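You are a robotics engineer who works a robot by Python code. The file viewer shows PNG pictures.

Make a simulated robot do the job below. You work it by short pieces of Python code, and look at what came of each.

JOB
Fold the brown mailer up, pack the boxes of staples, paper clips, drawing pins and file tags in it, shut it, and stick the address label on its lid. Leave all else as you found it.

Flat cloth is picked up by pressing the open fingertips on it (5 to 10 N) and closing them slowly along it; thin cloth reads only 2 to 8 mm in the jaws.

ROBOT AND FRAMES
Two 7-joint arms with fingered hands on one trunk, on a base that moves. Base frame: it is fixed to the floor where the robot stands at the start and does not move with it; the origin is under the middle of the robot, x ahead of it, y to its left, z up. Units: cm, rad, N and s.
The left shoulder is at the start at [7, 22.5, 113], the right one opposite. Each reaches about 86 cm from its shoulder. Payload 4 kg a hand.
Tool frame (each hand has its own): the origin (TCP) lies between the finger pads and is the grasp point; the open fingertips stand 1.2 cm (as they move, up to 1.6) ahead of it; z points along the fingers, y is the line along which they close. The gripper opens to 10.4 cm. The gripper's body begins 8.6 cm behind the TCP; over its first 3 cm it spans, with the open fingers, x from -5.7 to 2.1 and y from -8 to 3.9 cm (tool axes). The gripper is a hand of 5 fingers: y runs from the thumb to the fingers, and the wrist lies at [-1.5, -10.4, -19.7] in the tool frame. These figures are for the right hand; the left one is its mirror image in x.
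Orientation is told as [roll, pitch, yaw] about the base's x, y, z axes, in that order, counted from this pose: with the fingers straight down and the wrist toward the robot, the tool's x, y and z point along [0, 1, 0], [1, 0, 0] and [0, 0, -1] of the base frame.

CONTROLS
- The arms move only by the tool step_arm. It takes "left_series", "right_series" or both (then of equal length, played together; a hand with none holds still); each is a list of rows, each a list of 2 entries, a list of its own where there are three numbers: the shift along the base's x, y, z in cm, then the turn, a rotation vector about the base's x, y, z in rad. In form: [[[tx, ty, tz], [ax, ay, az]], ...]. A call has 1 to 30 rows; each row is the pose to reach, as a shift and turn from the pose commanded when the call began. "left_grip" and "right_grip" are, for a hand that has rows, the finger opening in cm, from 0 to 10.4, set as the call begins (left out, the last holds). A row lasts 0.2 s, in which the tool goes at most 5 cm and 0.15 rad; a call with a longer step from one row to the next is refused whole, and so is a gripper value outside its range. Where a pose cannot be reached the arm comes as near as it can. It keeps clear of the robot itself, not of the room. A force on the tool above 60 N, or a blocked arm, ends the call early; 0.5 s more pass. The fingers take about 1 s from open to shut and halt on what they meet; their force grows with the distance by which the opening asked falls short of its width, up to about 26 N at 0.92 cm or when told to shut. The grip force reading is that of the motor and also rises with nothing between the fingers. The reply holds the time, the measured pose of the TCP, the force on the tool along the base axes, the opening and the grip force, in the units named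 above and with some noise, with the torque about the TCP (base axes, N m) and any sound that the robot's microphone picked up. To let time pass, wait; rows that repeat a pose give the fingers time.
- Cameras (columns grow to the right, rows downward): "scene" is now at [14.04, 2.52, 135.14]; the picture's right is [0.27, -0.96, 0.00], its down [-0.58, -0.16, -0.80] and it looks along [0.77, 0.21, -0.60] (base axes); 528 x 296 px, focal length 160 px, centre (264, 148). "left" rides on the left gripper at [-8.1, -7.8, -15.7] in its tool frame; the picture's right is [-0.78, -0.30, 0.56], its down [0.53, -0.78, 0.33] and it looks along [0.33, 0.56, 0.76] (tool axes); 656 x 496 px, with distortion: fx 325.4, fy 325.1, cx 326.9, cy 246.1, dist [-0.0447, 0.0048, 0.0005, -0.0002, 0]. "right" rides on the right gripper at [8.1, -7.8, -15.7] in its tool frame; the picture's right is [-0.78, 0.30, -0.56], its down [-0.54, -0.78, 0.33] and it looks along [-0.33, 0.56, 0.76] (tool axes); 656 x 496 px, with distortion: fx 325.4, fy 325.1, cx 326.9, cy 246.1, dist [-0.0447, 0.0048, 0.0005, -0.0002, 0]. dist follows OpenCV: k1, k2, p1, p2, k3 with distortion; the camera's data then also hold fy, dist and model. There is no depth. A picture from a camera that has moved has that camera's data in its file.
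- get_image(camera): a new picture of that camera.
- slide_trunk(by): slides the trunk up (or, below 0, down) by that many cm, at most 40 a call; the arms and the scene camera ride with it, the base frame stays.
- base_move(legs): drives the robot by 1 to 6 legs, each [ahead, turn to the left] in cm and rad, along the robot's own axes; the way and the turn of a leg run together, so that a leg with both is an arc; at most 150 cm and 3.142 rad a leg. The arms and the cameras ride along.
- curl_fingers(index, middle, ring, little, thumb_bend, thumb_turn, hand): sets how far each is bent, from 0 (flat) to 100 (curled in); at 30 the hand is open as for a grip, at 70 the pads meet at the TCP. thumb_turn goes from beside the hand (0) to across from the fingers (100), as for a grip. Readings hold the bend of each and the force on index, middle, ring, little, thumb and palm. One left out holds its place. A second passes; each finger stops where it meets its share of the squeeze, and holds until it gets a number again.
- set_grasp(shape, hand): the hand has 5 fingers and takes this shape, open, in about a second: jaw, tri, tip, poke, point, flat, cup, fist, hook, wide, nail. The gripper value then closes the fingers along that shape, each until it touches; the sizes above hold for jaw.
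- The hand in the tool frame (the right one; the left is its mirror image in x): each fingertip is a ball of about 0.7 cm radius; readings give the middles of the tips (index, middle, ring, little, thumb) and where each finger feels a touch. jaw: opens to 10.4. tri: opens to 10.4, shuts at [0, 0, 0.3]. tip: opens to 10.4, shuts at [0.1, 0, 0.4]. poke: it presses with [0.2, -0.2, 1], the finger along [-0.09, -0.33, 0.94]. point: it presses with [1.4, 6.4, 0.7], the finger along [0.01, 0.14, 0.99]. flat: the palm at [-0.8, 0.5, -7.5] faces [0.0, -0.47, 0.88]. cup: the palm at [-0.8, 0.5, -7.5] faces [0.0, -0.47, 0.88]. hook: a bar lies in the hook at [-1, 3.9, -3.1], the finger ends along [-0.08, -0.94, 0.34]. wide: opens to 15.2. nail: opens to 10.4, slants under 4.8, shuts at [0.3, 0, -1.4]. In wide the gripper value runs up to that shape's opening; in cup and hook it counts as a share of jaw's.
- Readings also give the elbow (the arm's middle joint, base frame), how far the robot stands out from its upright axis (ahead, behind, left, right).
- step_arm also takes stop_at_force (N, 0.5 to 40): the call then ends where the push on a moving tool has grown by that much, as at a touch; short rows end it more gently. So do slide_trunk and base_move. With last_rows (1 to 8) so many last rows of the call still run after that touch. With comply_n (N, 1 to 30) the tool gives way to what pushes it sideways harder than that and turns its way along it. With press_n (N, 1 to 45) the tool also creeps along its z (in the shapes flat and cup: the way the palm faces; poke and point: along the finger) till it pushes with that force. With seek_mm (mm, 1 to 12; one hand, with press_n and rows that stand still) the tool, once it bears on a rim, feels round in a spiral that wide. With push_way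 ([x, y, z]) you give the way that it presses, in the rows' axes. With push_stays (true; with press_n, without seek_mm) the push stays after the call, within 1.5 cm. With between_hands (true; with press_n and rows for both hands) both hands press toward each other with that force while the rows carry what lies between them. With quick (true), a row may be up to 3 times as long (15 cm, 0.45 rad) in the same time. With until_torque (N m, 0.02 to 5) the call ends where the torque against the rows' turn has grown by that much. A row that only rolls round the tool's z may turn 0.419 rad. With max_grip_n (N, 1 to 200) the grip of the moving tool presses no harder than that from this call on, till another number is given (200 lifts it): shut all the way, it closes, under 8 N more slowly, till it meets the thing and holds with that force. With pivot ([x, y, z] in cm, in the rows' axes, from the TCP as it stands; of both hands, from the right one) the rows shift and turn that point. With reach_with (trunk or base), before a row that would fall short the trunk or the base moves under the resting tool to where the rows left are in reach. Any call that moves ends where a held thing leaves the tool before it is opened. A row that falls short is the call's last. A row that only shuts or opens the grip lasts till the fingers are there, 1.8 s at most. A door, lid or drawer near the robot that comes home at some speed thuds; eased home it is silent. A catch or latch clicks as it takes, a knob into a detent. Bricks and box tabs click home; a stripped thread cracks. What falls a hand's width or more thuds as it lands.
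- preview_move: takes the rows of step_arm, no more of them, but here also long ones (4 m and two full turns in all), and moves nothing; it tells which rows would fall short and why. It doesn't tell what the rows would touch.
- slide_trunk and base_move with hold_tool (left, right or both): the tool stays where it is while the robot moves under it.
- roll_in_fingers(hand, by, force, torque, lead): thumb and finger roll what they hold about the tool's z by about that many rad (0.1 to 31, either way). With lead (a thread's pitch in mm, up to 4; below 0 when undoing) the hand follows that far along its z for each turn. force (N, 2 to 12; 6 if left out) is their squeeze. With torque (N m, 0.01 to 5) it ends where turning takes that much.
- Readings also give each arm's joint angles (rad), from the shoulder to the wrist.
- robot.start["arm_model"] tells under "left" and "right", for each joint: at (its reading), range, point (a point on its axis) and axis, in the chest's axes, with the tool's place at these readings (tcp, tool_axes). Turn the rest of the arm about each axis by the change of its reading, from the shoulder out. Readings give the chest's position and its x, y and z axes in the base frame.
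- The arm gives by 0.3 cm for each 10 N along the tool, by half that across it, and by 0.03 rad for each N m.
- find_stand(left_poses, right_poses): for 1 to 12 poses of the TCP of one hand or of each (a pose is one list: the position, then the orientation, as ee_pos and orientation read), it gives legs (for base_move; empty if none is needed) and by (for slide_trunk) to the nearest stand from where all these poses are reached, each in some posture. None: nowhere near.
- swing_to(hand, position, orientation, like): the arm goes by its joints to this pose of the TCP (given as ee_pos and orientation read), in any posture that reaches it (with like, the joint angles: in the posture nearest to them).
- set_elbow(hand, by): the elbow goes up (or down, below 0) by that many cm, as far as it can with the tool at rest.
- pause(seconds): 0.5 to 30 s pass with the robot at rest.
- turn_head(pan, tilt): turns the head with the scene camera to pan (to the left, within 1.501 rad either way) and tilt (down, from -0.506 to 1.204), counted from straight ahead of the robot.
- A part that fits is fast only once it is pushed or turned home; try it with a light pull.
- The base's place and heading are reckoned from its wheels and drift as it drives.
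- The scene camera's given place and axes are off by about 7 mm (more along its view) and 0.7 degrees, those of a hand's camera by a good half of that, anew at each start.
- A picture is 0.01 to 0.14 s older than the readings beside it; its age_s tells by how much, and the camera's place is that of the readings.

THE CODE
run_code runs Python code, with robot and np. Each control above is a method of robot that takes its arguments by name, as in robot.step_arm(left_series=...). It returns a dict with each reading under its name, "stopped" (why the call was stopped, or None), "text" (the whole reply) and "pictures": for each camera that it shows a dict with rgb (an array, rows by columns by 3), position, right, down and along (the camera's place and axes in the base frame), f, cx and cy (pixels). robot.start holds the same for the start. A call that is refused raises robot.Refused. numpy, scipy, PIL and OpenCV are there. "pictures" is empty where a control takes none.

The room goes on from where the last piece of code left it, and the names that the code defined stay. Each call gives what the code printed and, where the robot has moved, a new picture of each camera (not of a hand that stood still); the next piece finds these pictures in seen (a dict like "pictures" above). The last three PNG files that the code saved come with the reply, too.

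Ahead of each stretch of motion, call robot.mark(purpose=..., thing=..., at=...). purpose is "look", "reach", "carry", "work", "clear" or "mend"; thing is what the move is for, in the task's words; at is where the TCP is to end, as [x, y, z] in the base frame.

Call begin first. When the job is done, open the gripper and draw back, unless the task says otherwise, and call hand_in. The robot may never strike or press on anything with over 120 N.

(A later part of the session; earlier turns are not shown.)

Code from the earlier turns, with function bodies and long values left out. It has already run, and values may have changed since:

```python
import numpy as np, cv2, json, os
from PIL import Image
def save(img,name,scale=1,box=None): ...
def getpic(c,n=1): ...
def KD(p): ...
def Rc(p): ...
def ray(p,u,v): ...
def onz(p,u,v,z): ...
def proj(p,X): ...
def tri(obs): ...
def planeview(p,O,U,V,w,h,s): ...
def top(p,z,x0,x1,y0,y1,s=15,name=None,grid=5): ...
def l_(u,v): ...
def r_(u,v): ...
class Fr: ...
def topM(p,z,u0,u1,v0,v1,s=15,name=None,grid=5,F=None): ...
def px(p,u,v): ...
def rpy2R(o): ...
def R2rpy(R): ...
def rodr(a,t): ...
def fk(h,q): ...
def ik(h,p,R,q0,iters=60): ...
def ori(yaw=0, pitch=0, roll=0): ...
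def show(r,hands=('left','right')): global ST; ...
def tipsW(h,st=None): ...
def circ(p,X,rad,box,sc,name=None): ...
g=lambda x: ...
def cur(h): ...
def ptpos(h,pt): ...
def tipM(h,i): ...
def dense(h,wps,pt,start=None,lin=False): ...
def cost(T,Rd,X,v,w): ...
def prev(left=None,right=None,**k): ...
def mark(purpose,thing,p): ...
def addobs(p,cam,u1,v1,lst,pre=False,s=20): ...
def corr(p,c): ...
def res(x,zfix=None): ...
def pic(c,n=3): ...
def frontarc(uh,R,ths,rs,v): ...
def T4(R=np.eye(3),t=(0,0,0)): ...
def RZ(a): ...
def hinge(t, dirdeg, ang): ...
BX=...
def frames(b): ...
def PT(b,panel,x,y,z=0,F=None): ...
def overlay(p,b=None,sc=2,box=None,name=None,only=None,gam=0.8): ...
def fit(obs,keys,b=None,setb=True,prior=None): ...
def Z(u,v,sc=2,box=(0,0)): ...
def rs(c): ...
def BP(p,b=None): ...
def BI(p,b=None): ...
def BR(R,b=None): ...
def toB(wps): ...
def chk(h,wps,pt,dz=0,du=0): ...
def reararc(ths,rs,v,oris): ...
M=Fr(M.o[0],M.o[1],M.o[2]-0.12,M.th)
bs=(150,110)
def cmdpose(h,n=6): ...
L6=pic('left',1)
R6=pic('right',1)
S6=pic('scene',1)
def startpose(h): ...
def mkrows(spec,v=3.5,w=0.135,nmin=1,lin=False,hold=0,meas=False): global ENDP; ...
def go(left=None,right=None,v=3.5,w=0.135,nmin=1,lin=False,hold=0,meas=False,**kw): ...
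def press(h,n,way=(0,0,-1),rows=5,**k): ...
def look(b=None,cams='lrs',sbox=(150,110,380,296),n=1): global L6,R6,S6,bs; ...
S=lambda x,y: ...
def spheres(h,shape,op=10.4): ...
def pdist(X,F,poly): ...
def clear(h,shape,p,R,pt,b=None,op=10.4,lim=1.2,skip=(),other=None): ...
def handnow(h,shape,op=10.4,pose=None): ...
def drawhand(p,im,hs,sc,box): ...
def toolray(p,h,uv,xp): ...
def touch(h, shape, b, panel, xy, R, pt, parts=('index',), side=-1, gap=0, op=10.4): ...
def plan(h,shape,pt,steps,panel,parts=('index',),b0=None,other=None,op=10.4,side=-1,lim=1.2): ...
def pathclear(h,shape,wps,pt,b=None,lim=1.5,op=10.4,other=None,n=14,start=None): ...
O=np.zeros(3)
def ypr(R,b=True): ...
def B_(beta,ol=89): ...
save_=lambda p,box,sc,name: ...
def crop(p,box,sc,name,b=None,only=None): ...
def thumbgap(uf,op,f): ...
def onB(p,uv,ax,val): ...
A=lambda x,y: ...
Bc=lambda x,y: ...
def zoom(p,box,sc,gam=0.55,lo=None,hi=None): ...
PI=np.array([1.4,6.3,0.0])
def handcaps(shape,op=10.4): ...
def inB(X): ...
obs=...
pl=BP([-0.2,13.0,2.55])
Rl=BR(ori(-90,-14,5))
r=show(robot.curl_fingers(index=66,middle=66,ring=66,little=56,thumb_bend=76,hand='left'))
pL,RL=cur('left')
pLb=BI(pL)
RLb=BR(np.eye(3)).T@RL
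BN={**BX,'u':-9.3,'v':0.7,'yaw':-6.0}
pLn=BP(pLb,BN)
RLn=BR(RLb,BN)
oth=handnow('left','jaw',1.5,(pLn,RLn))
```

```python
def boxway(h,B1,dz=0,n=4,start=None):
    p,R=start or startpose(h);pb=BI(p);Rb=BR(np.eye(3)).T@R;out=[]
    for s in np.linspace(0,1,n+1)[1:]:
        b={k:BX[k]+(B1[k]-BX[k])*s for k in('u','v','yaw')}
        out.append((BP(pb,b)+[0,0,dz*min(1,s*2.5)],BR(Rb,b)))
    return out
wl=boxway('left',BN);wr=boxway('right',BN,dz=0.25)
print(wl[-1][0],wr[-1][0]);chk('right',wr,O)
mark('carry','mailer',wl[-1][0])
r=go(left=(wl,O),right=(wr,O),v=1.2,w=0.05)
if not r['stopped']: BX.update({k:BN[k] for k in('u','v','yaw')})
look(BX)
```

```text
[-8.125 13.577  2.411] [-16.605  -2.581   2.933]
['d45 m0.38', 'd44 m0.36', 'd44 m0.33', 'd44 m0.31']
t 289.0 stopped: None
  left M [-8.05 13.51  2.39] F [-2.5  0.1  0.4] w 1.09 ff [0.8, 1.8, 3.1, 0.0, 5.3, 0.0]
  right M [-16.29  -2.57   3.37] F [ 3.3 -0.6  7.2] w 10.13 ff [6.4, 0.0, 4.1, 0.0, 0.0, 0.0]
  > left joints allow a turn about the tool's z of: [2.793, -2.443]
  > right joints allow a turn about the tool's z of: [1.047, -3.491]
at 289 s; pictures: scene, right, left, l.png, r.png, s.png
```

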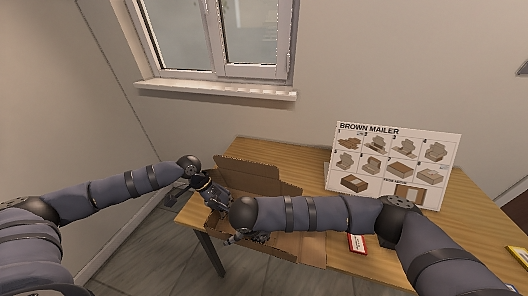

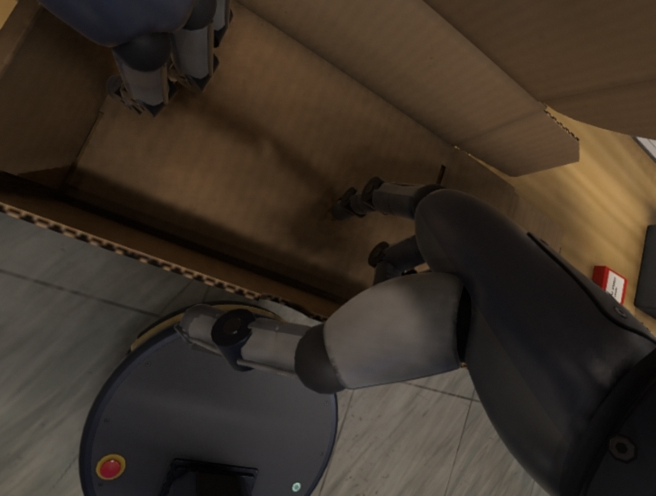

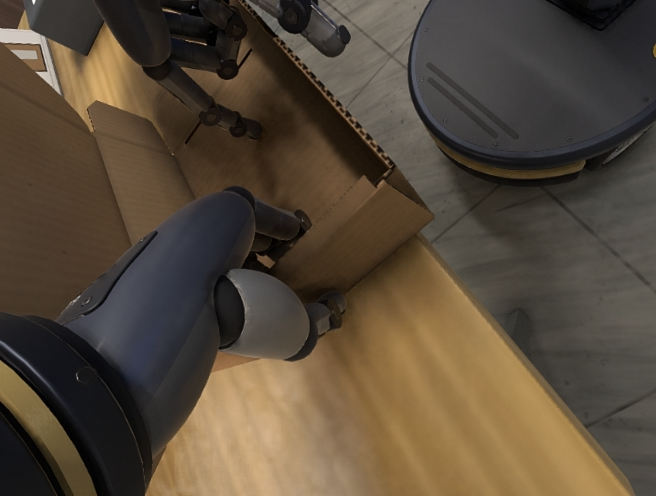

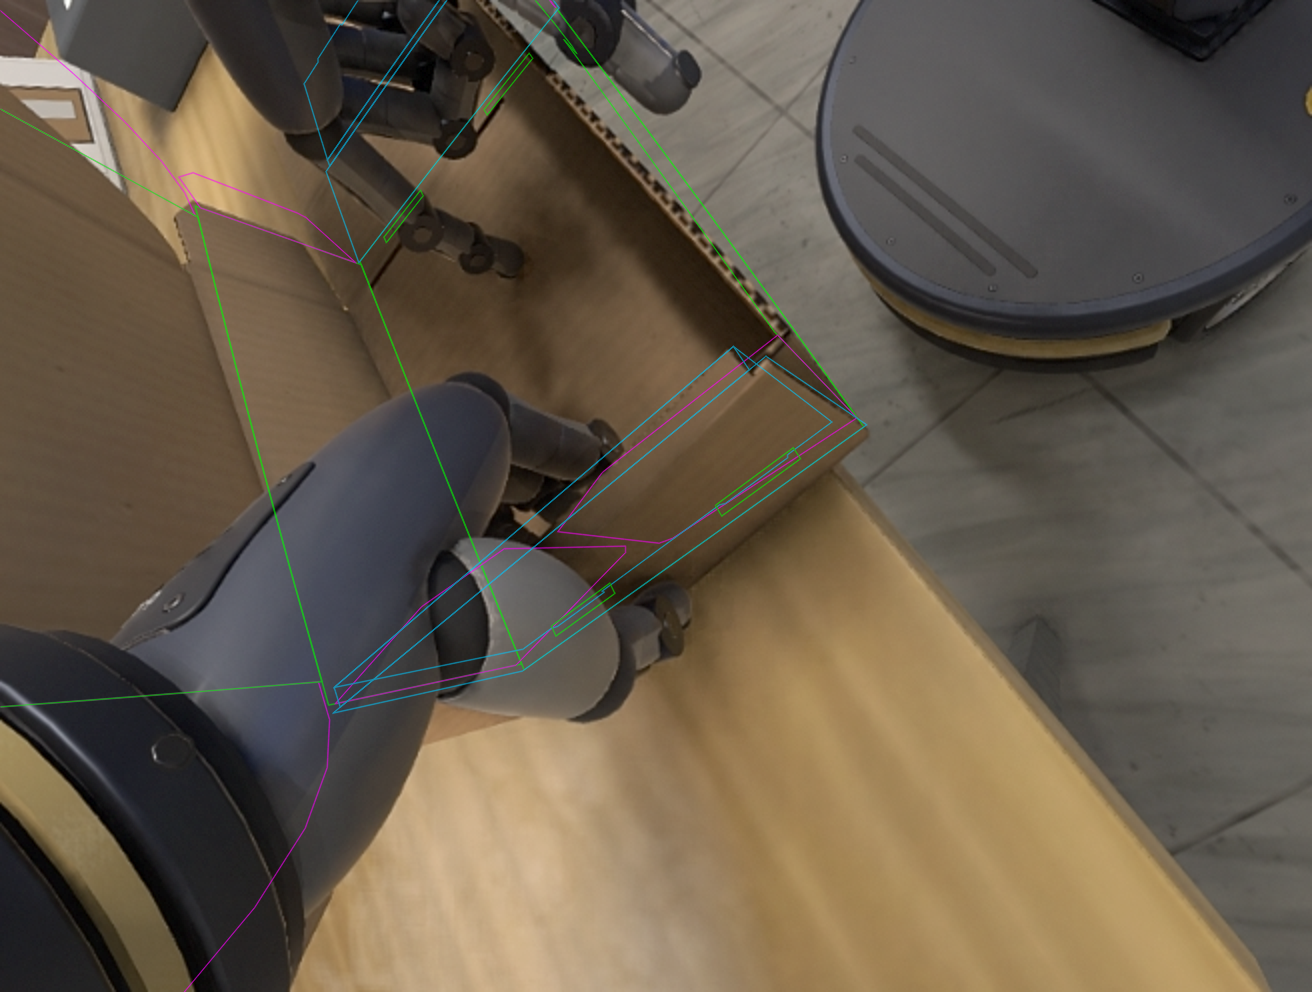

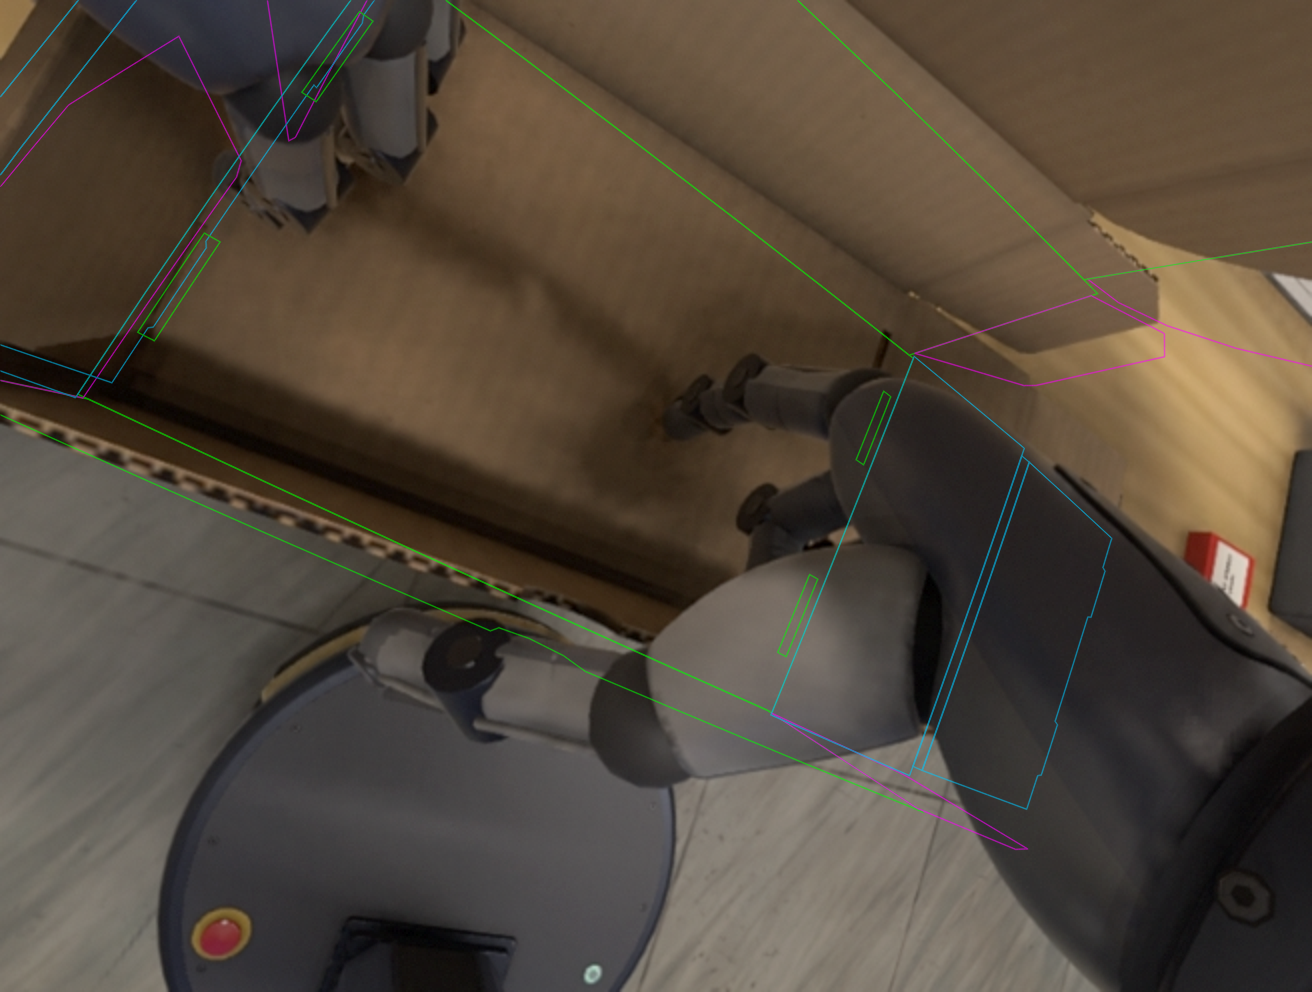

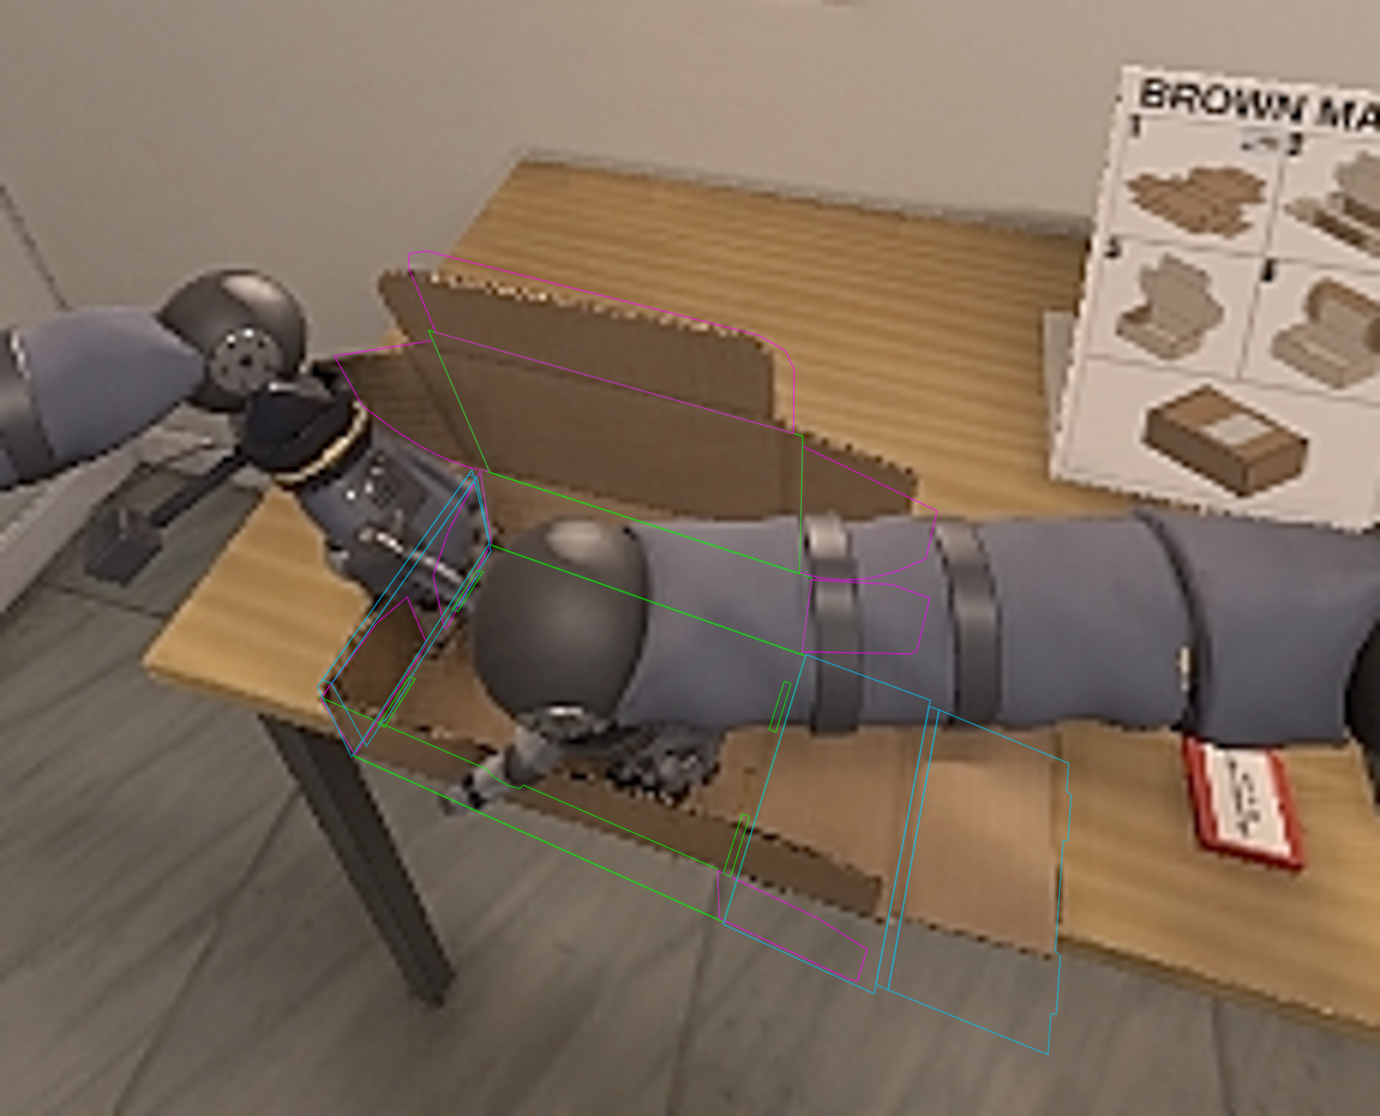

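```python
BX['err']=-8
obs=[(L6,'ol',(0,7.75),Z(867,430)),(L6,'ol',(7.8,7.75),Z(765,362)),(L6,'ol',(0,-7.75),Z(535,712)),
(L6,'f',(7.65,-11.2),Z(786,332)),(L6,'f',[(7.65,-11.2),(7.65,11.2)],Z(565,90)),
(L6,'base',[(7.55,-11.2),(7.55,11.2)],Z(388,390)),(L6,'base',(7.55,-11.3),Z(346,310)),
(L6,'r',[(7.65,-11.2),(7.65,11.2)],Z(265,490)),(L6,'r',(7.65,-11.2),Z(186,262)),
(L6,'base',(5.6,-10.89),Z(371,287)),
(R6,'base',[(7.55,-11.2),(7.55,11.2)],Z(485,8)),(R6,'base',(7.55,-11.3),Z(910,294)),
(R6,'r',[(7.65,-11.2),(7.65,11.2)],Z(850,8)),(R6,'r',(7.65,-11.2),Z(1090,218)),
(R6,'f',[(7.65,-11.2),(7.65,11.2)],Z(20,418)),(R6,'f',[(7.65,-11.2),(7.65,11.2)],Z(420,562)),
(R6,'err',(7.15,0.65),Z(1158,322)) if False else (R6,'base',(5.6,-10.89),Z(886,333)),
(S6,'ir',(7.5,-7.03),S(1055,955)),(S6,'efr',(7.15,-5.95),S(883,880)),(S6,'t',(7.0,8.4),S(402,273)),(S6,'lid',(15,-10.46),S(778,422))]
fit(obs,['u','v','yaw','f','r','ol','lid','efr'])
overlay(L6,name='l.png');overlay(S6,sc=6,box=bs,name='s.png')
for h in('left','right'):
    print(h,inB(cur(h)[0]).round(2),ypr(cur(h)[1]),[inB(ptpos(h,t)).round(1).tolist() for t in ST[h+'_fingertips']]);print([None if t is None else inB(ptpos(h,t)).round(1).tolist() for t in ST[h+'_touch']])
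print(ST['left_bend'],ST['left_fingertips'])
oth=handnow('left','jaw',1.5)
pt=ptpos('right',PI);b=BI(pt)
wps=toB([([b[0]+0.3,b[1],6],ori(-5,-21)),([b[0]-1,b[1]+2,11],ori(10,-17)),([-5.6,6,12.2],ori(42,-12)),([-5.5,10.7,10.6],ori(58,-10,-2))])
pathclear('right','point0',wps,PI,other=oth,start=cur('right'));chk('right',wps,PI)
```

```text
{'u': -8.09, 'v': 1.42, 'yaw': -0.93, 'f': 84.23, 'r': 89.31, 'ol': 89.22, 'lid': 14.6, 'efr': 1.68} res [1.5 1.9 2.2 2.8 0.7 1.3 0.7 3.9 2.2 0.8 3.  4.6 1.6 3.5 0.3 0.1 2.8 2.2 1.2 1.9 0.5]
left [-0.16 12.09  2.3 ] [-95.3 -14.    4.9] [[-1.2, 10.0, 1.2], [0.8, 10.0, 1.2], [2.5, 10.2, 2.1], [3.8, 8.6, 3.2], [-0.2, 12.1, 2.3]]
[[-1.3, 10.6, 1.1], [0.7, 10.5, 1.2], [2.4, 10.6, 2.1], None, [-0.2, 11.5, 2.3]]
right [-8.14 -4.12  3.28] [ -9.6 -22.9   0.6] [[-1.9, -3.7, 0.9], [-6.9, -5.4, 8.0], [-7.1, -7.0, 9.0], [-7.4, -8.0, 9.1], [-10.3, 2.4, 6.0]]
[[-1.5, -4.2, 0.2], None, [-7.9, -7.0, 7.1], None, None]
[56.0, 57.0, 62.0, 56.0, 74.0, 100.0] [[-0.89, 2.42, 0.49], [1.07, 2.16, 0.65], [2.83, 1.67, 0.02], [4.34, 2.81, -1.21], [-0.09, 0.0, 0.04]]
clearance {'fist/f': (-0.2, 0.04), 'thumb/f': (0.6, 0.04), 'index/base': (1.3, 0.04), 'index/table': (1.5, 0.04), 'index/hand': (1.4, 1.0)}
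['d43 m0.31', 'd41 m0.30', 'd42 m0.26', 'd46 m0.20']
at 289 s; pictures: l.png, s.png
```

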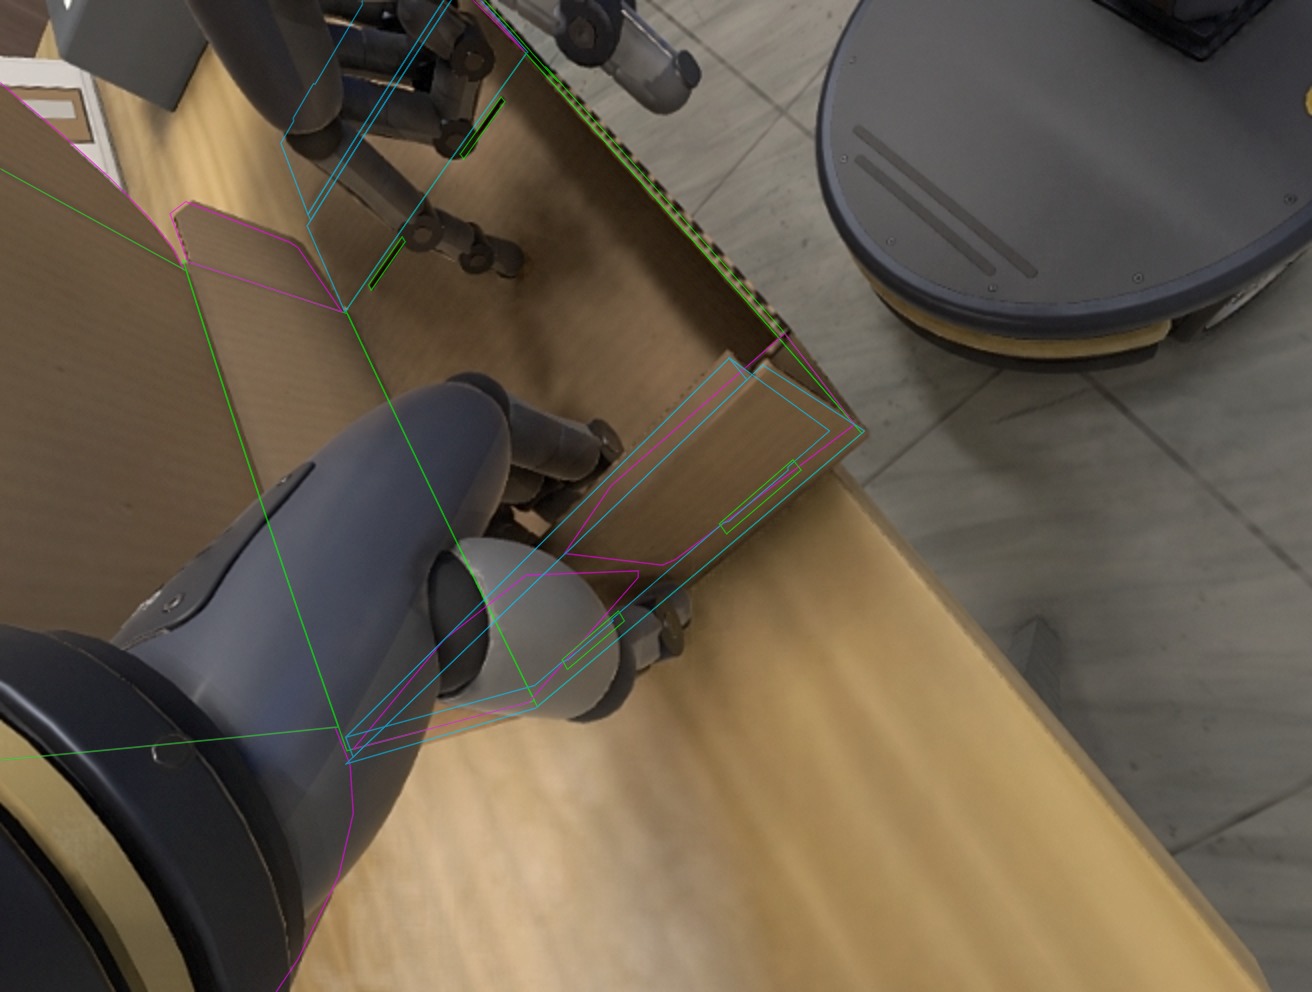

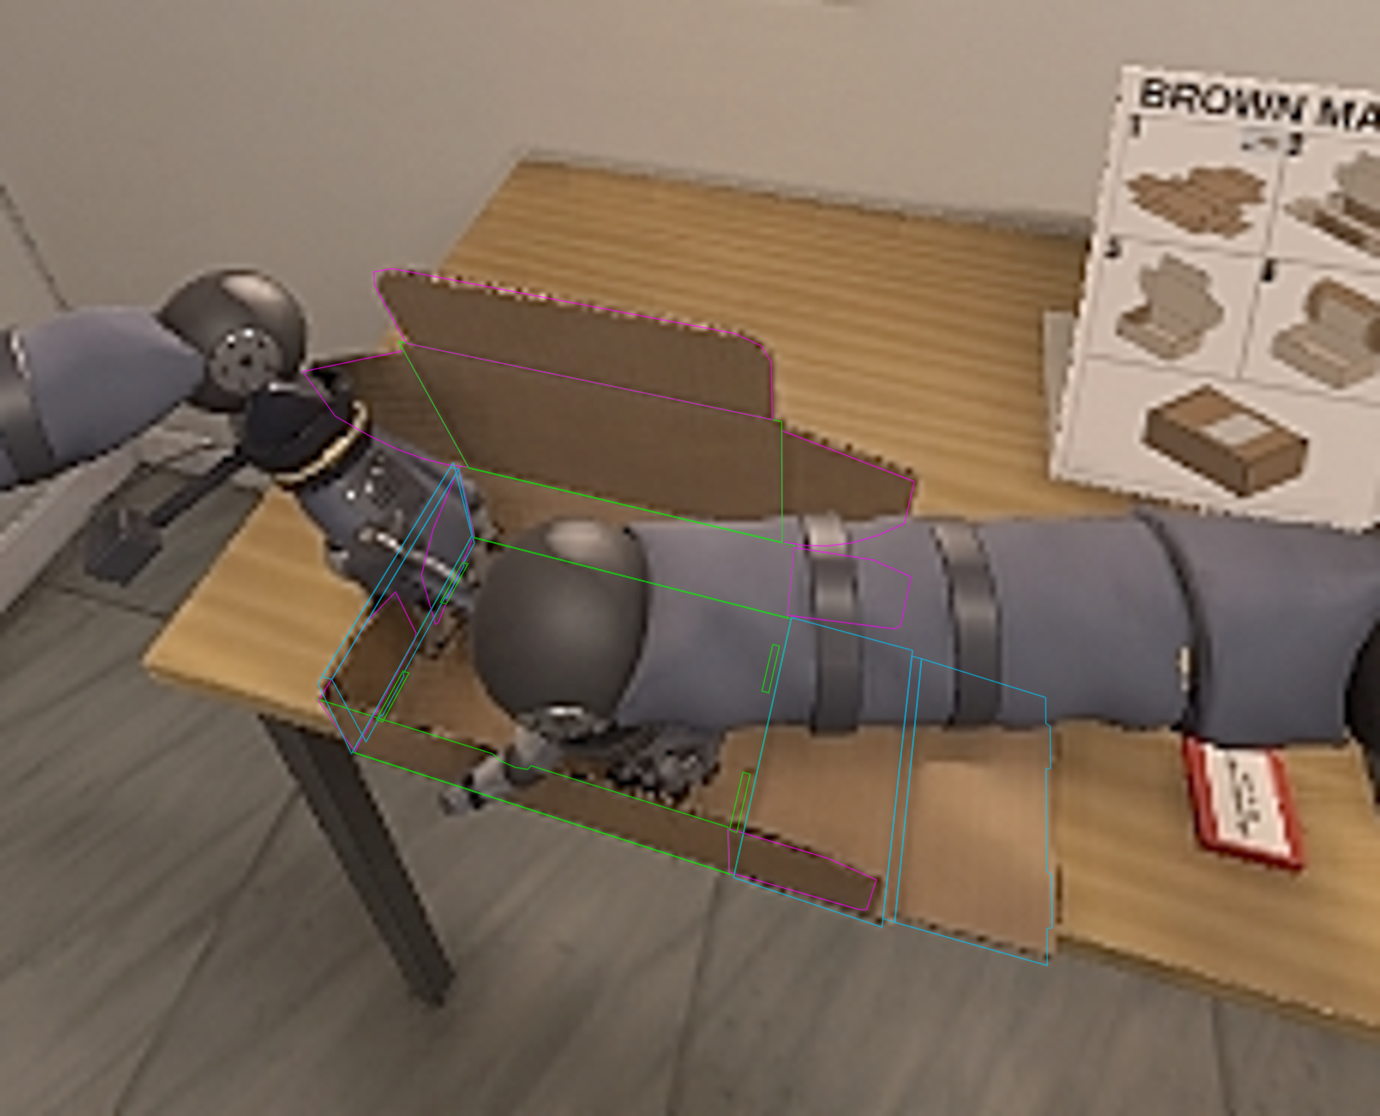

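```python
wps=toB([([b[0]+0.6,b[1],5],ori(-7,-22)),([b[0]-1,b[1]+2,11],ori(10,-17)),([-5.6,6,12.2],ori(42,-12)),([-5.4,10.8,10.2],ori(58,-10,-2))])
mark('reach','top strip of the left side wall',wps[-1][0]-wps[-1][1]@PI)
r=go(right=(wps,PI),meas=True)
print(BI(ptpos('right',ST['right_fingertips'][0])))
look(BX,'lr')
```

```text
t 291.6 stopped: None
  left M [-8.09 13.67  2.36] F [0.6 0.3 1.9] w 1.06 ff [3.0, 3.1, 3.7, 0.1, 10.1, 0.1]
  right M [-15.7    6.27  10.96] F [-0.3  0.3  0.3] w 10.01 ff [0.1, 0.1, 0.1, 0.0, 0.0, 0.1]
  > right joints allow a turn about the tool's z of: [0.524, -1.396]
[-5.49  10.831  9.746]
at 292 s; pictures: scene, right, l.png, r.png
```

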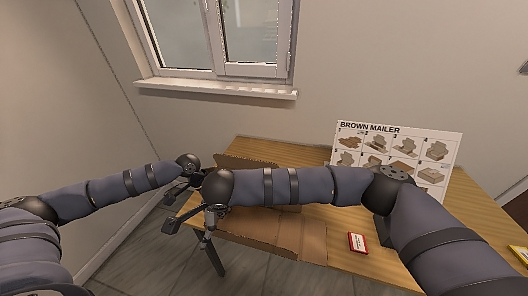

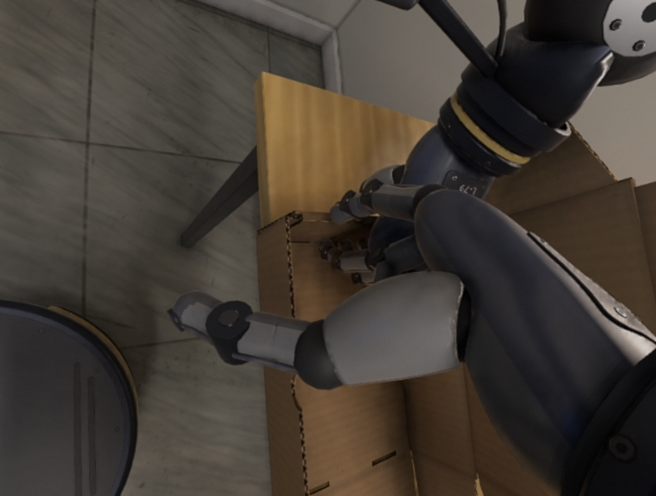

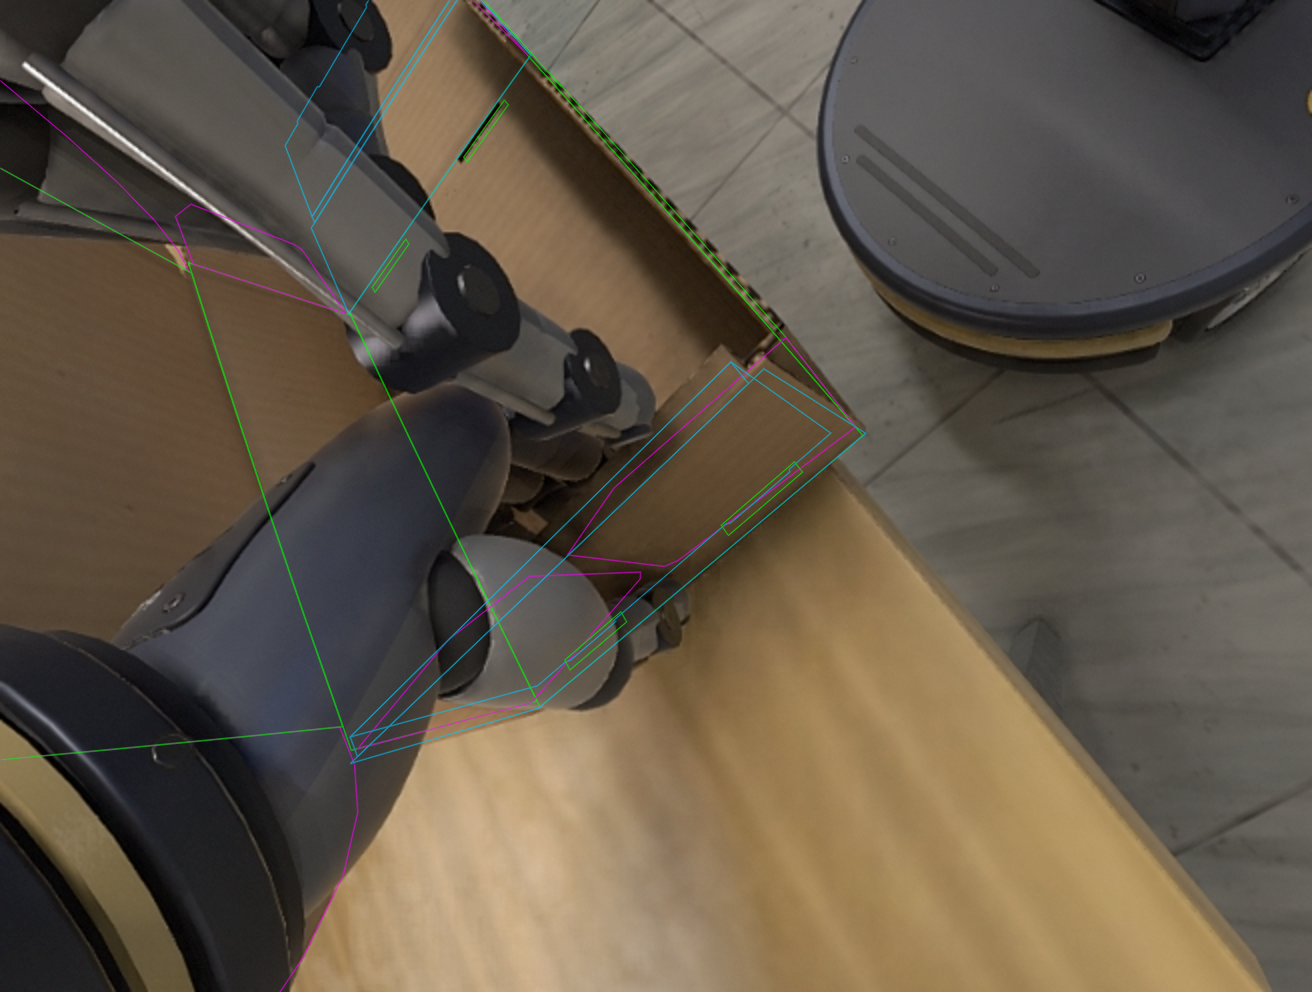

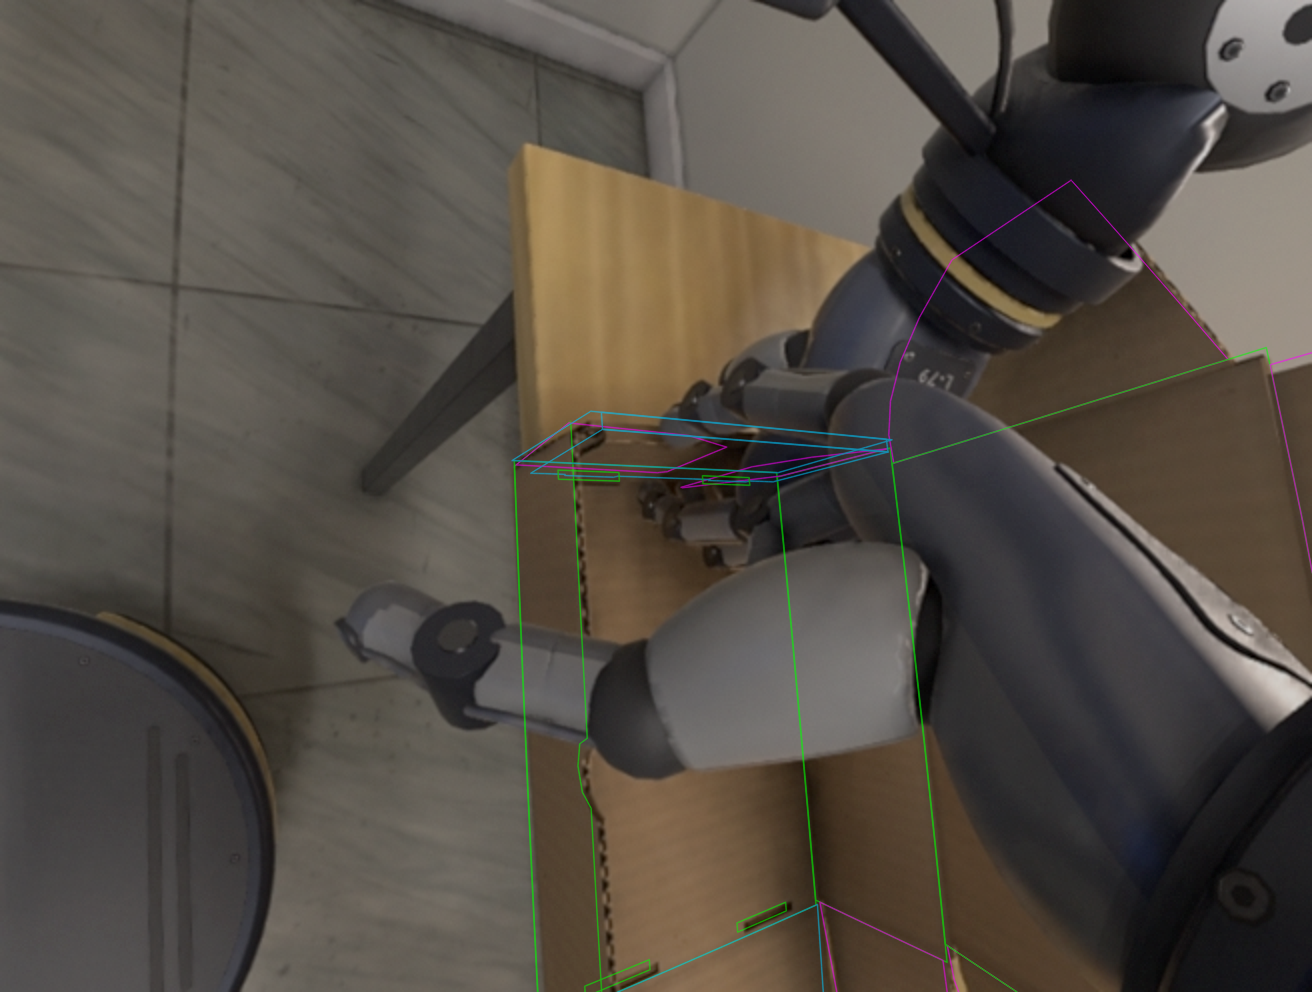

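```python
La=pic('left',8);Ra=pic('right',8)
bl=(330,150,410,220);br=(250,190,350,260)
Image.fromarray(zoom(La,bl,14,0.8)).save('a.png');Image.fromarray(zoom(Ra,br,12,0.7)).save('b.png')
print(BI(M.m(La['position'])),BI(M.m(Ra['position'])))
```

```text
[-9.278 17.176 19.094] [-17.406   5.586  26.856]
at 292 s; pictures: a.png, b.png
```

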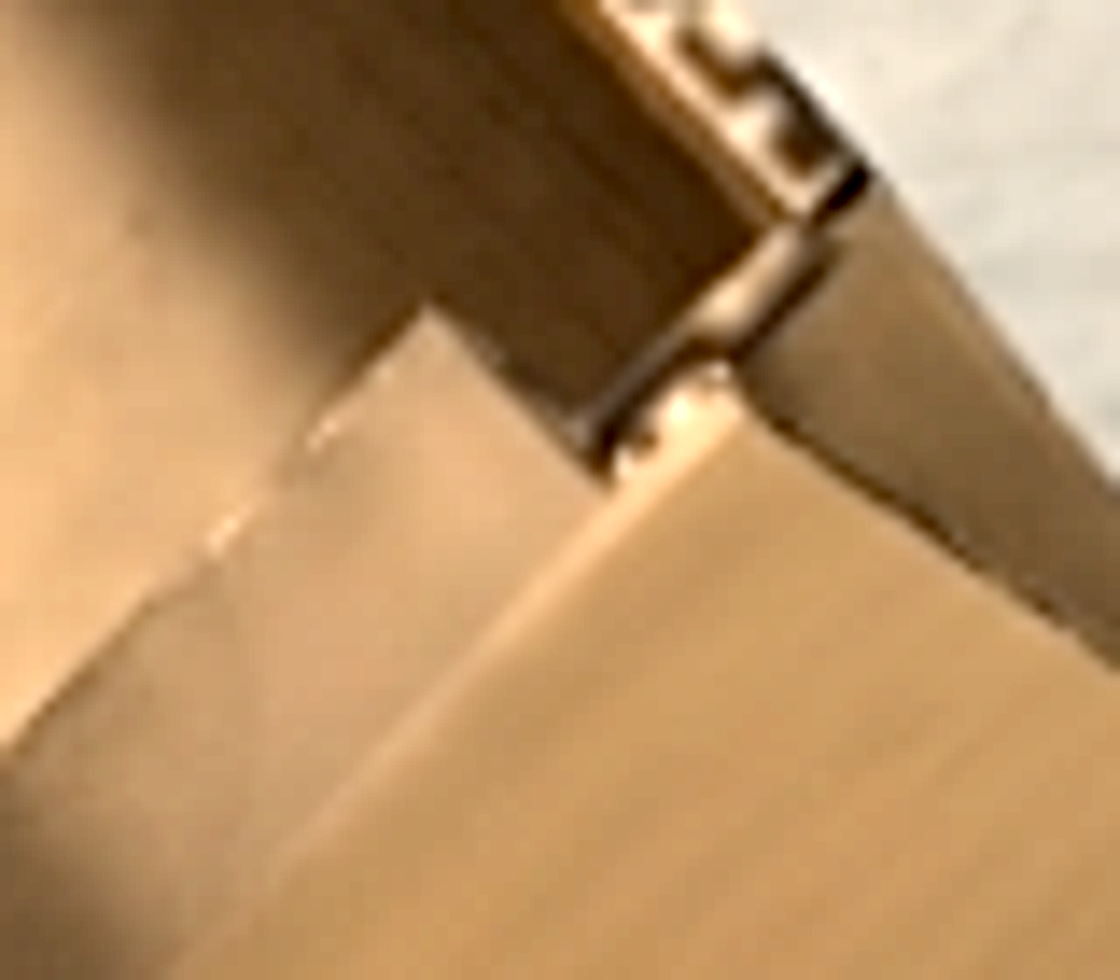

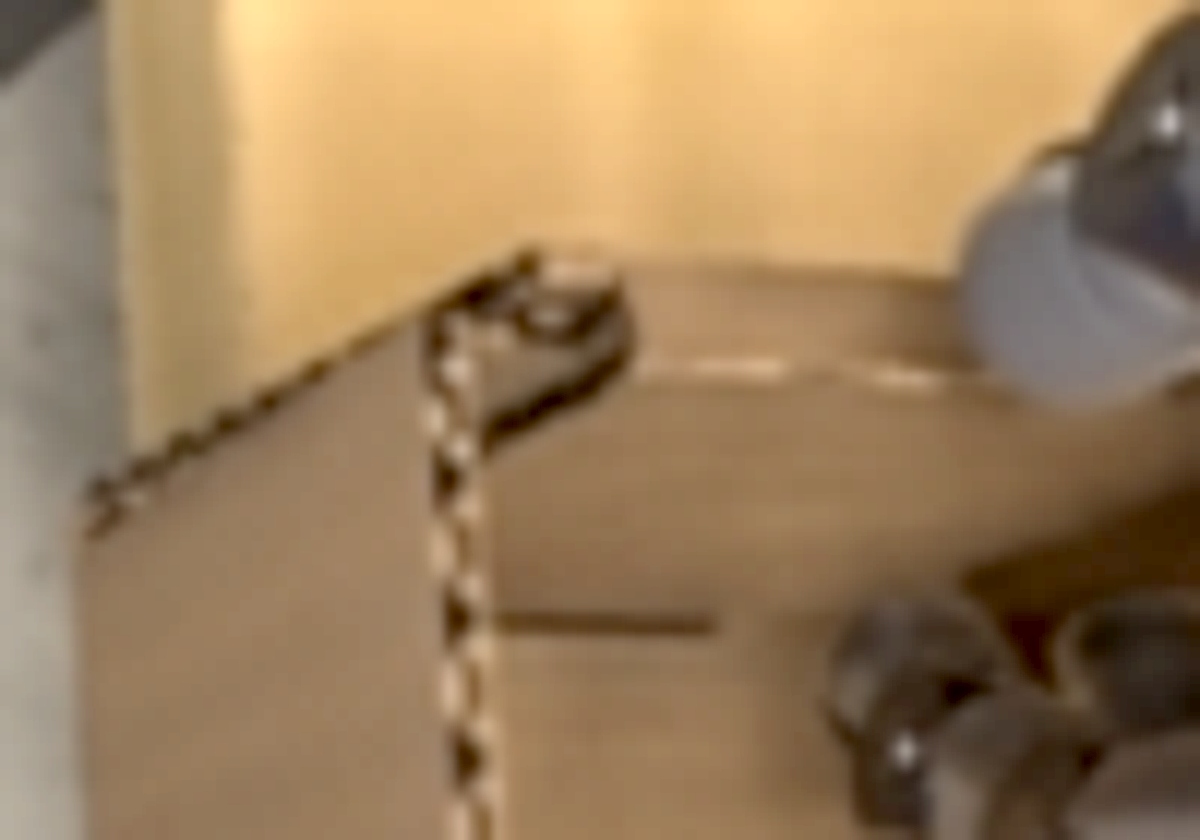

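```python
def tB(a,b_):
    X,e=tri([(La,*Z(*a,14,bl)),(Ra,*Z(*b_,12,br))]);return BI(M.m(X)).round(2),e
print('inner',tB((428,305),(636,358)));print('outer',tB((610,490),(616,266)));print('wall',tB((748,410),(535,243)));print('front top',tB((800,205),(452,340)))
print('tip',BI(ptpos('right',ST['right_fingertips'][0])))
```

```text
inner (array([-7.4 , 10.58,  8.07]), [array([-1.6,  0.4]), array([-0.9, -0.4])])
outer (array([-7.38, 11.2 ,  7.77]), [array([-2.7,  0.7]), array([-1.5, -0.6])])
wall (array([-7.82, 11.31,  7.71]), [array([-2.1,  0.5]), array([-1.1, -0.5])])
front top (array([-8.24, 10.8 ,  7.43]), [array([-2.5,  0.6]), array([-1.4, -0.6])])
tip [-5.49  10.831  9.746]
at 292 s; pictures: none, as the robot has not moved
```

```python
pR,RR=cur('right');tip=np.array(ST['right_fingertips'][0])
tg=BP([-5.2,10.65,8.95])
mark('work','top strip of the left side wall',tg-RR@tip)
r=go(right=([(tg,RR)],tip),nmin=2,meas=True)
print(BI(ptpos('right',ST['right_fingertips'][0])))
if not r['stopped']:
    r=press('right',14,rows=6)
    print(BI(ptpos('right',ST['right_fingertips'][0])),ST['right_fingertips'][0],[None if t is None else BI(ptpos('right',t)).round(2).tolist() for t in ST['right_touch']])
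Lb=pic('left',6);Rb_=pic('right',6)
Image.fromarray(zoom(Lb,bl,14,0.8)).save('a.png');Image.fromarray(zoom(Rb_,br,12,0.7)).save('b.png')
```

```text
t 292.4 stopped: None
  left M [-8.09 13.67  2.36] F [0.3 0.3 2.8] w 1.06 ff [3.0, 3.1, 3.9, 0.0, 9.9, 0.0]
  right M [-15.55   6.1   10.15] F [0.4 0.1 0.1] w 10.01 ff [0.0, 0.0, 0.1, 0.0, 0.1, 0.1]
  > right joints allow a turn about the tool's z of: [0.524, -1.396]
[-5.329 10.666  8.931]
t 293.7 stopped: None
  left M [-8.11 13.66  2.37] F [1.  1.6 1.5] w 1.07 ff [2.5, 2.7, 3.3, 0.0, 10.3, 0.0]
  right M [-15.45   6.34   9.54] F [-1.1 -1.3 12.1] w 10.06 ff [11.1, 0.0, 0.1, 0.0, 0.0, 0.0]
  > right joints allow a turn about the tool's z of: [0.524, -1.396]
[-5.237 10.948  8.531] [1.42, 6.45, -0.09] [[-5.2, 10.86, 8.15], None, None, None, None]
at 294 s; pictures: scene, right, a.png, b.png
```

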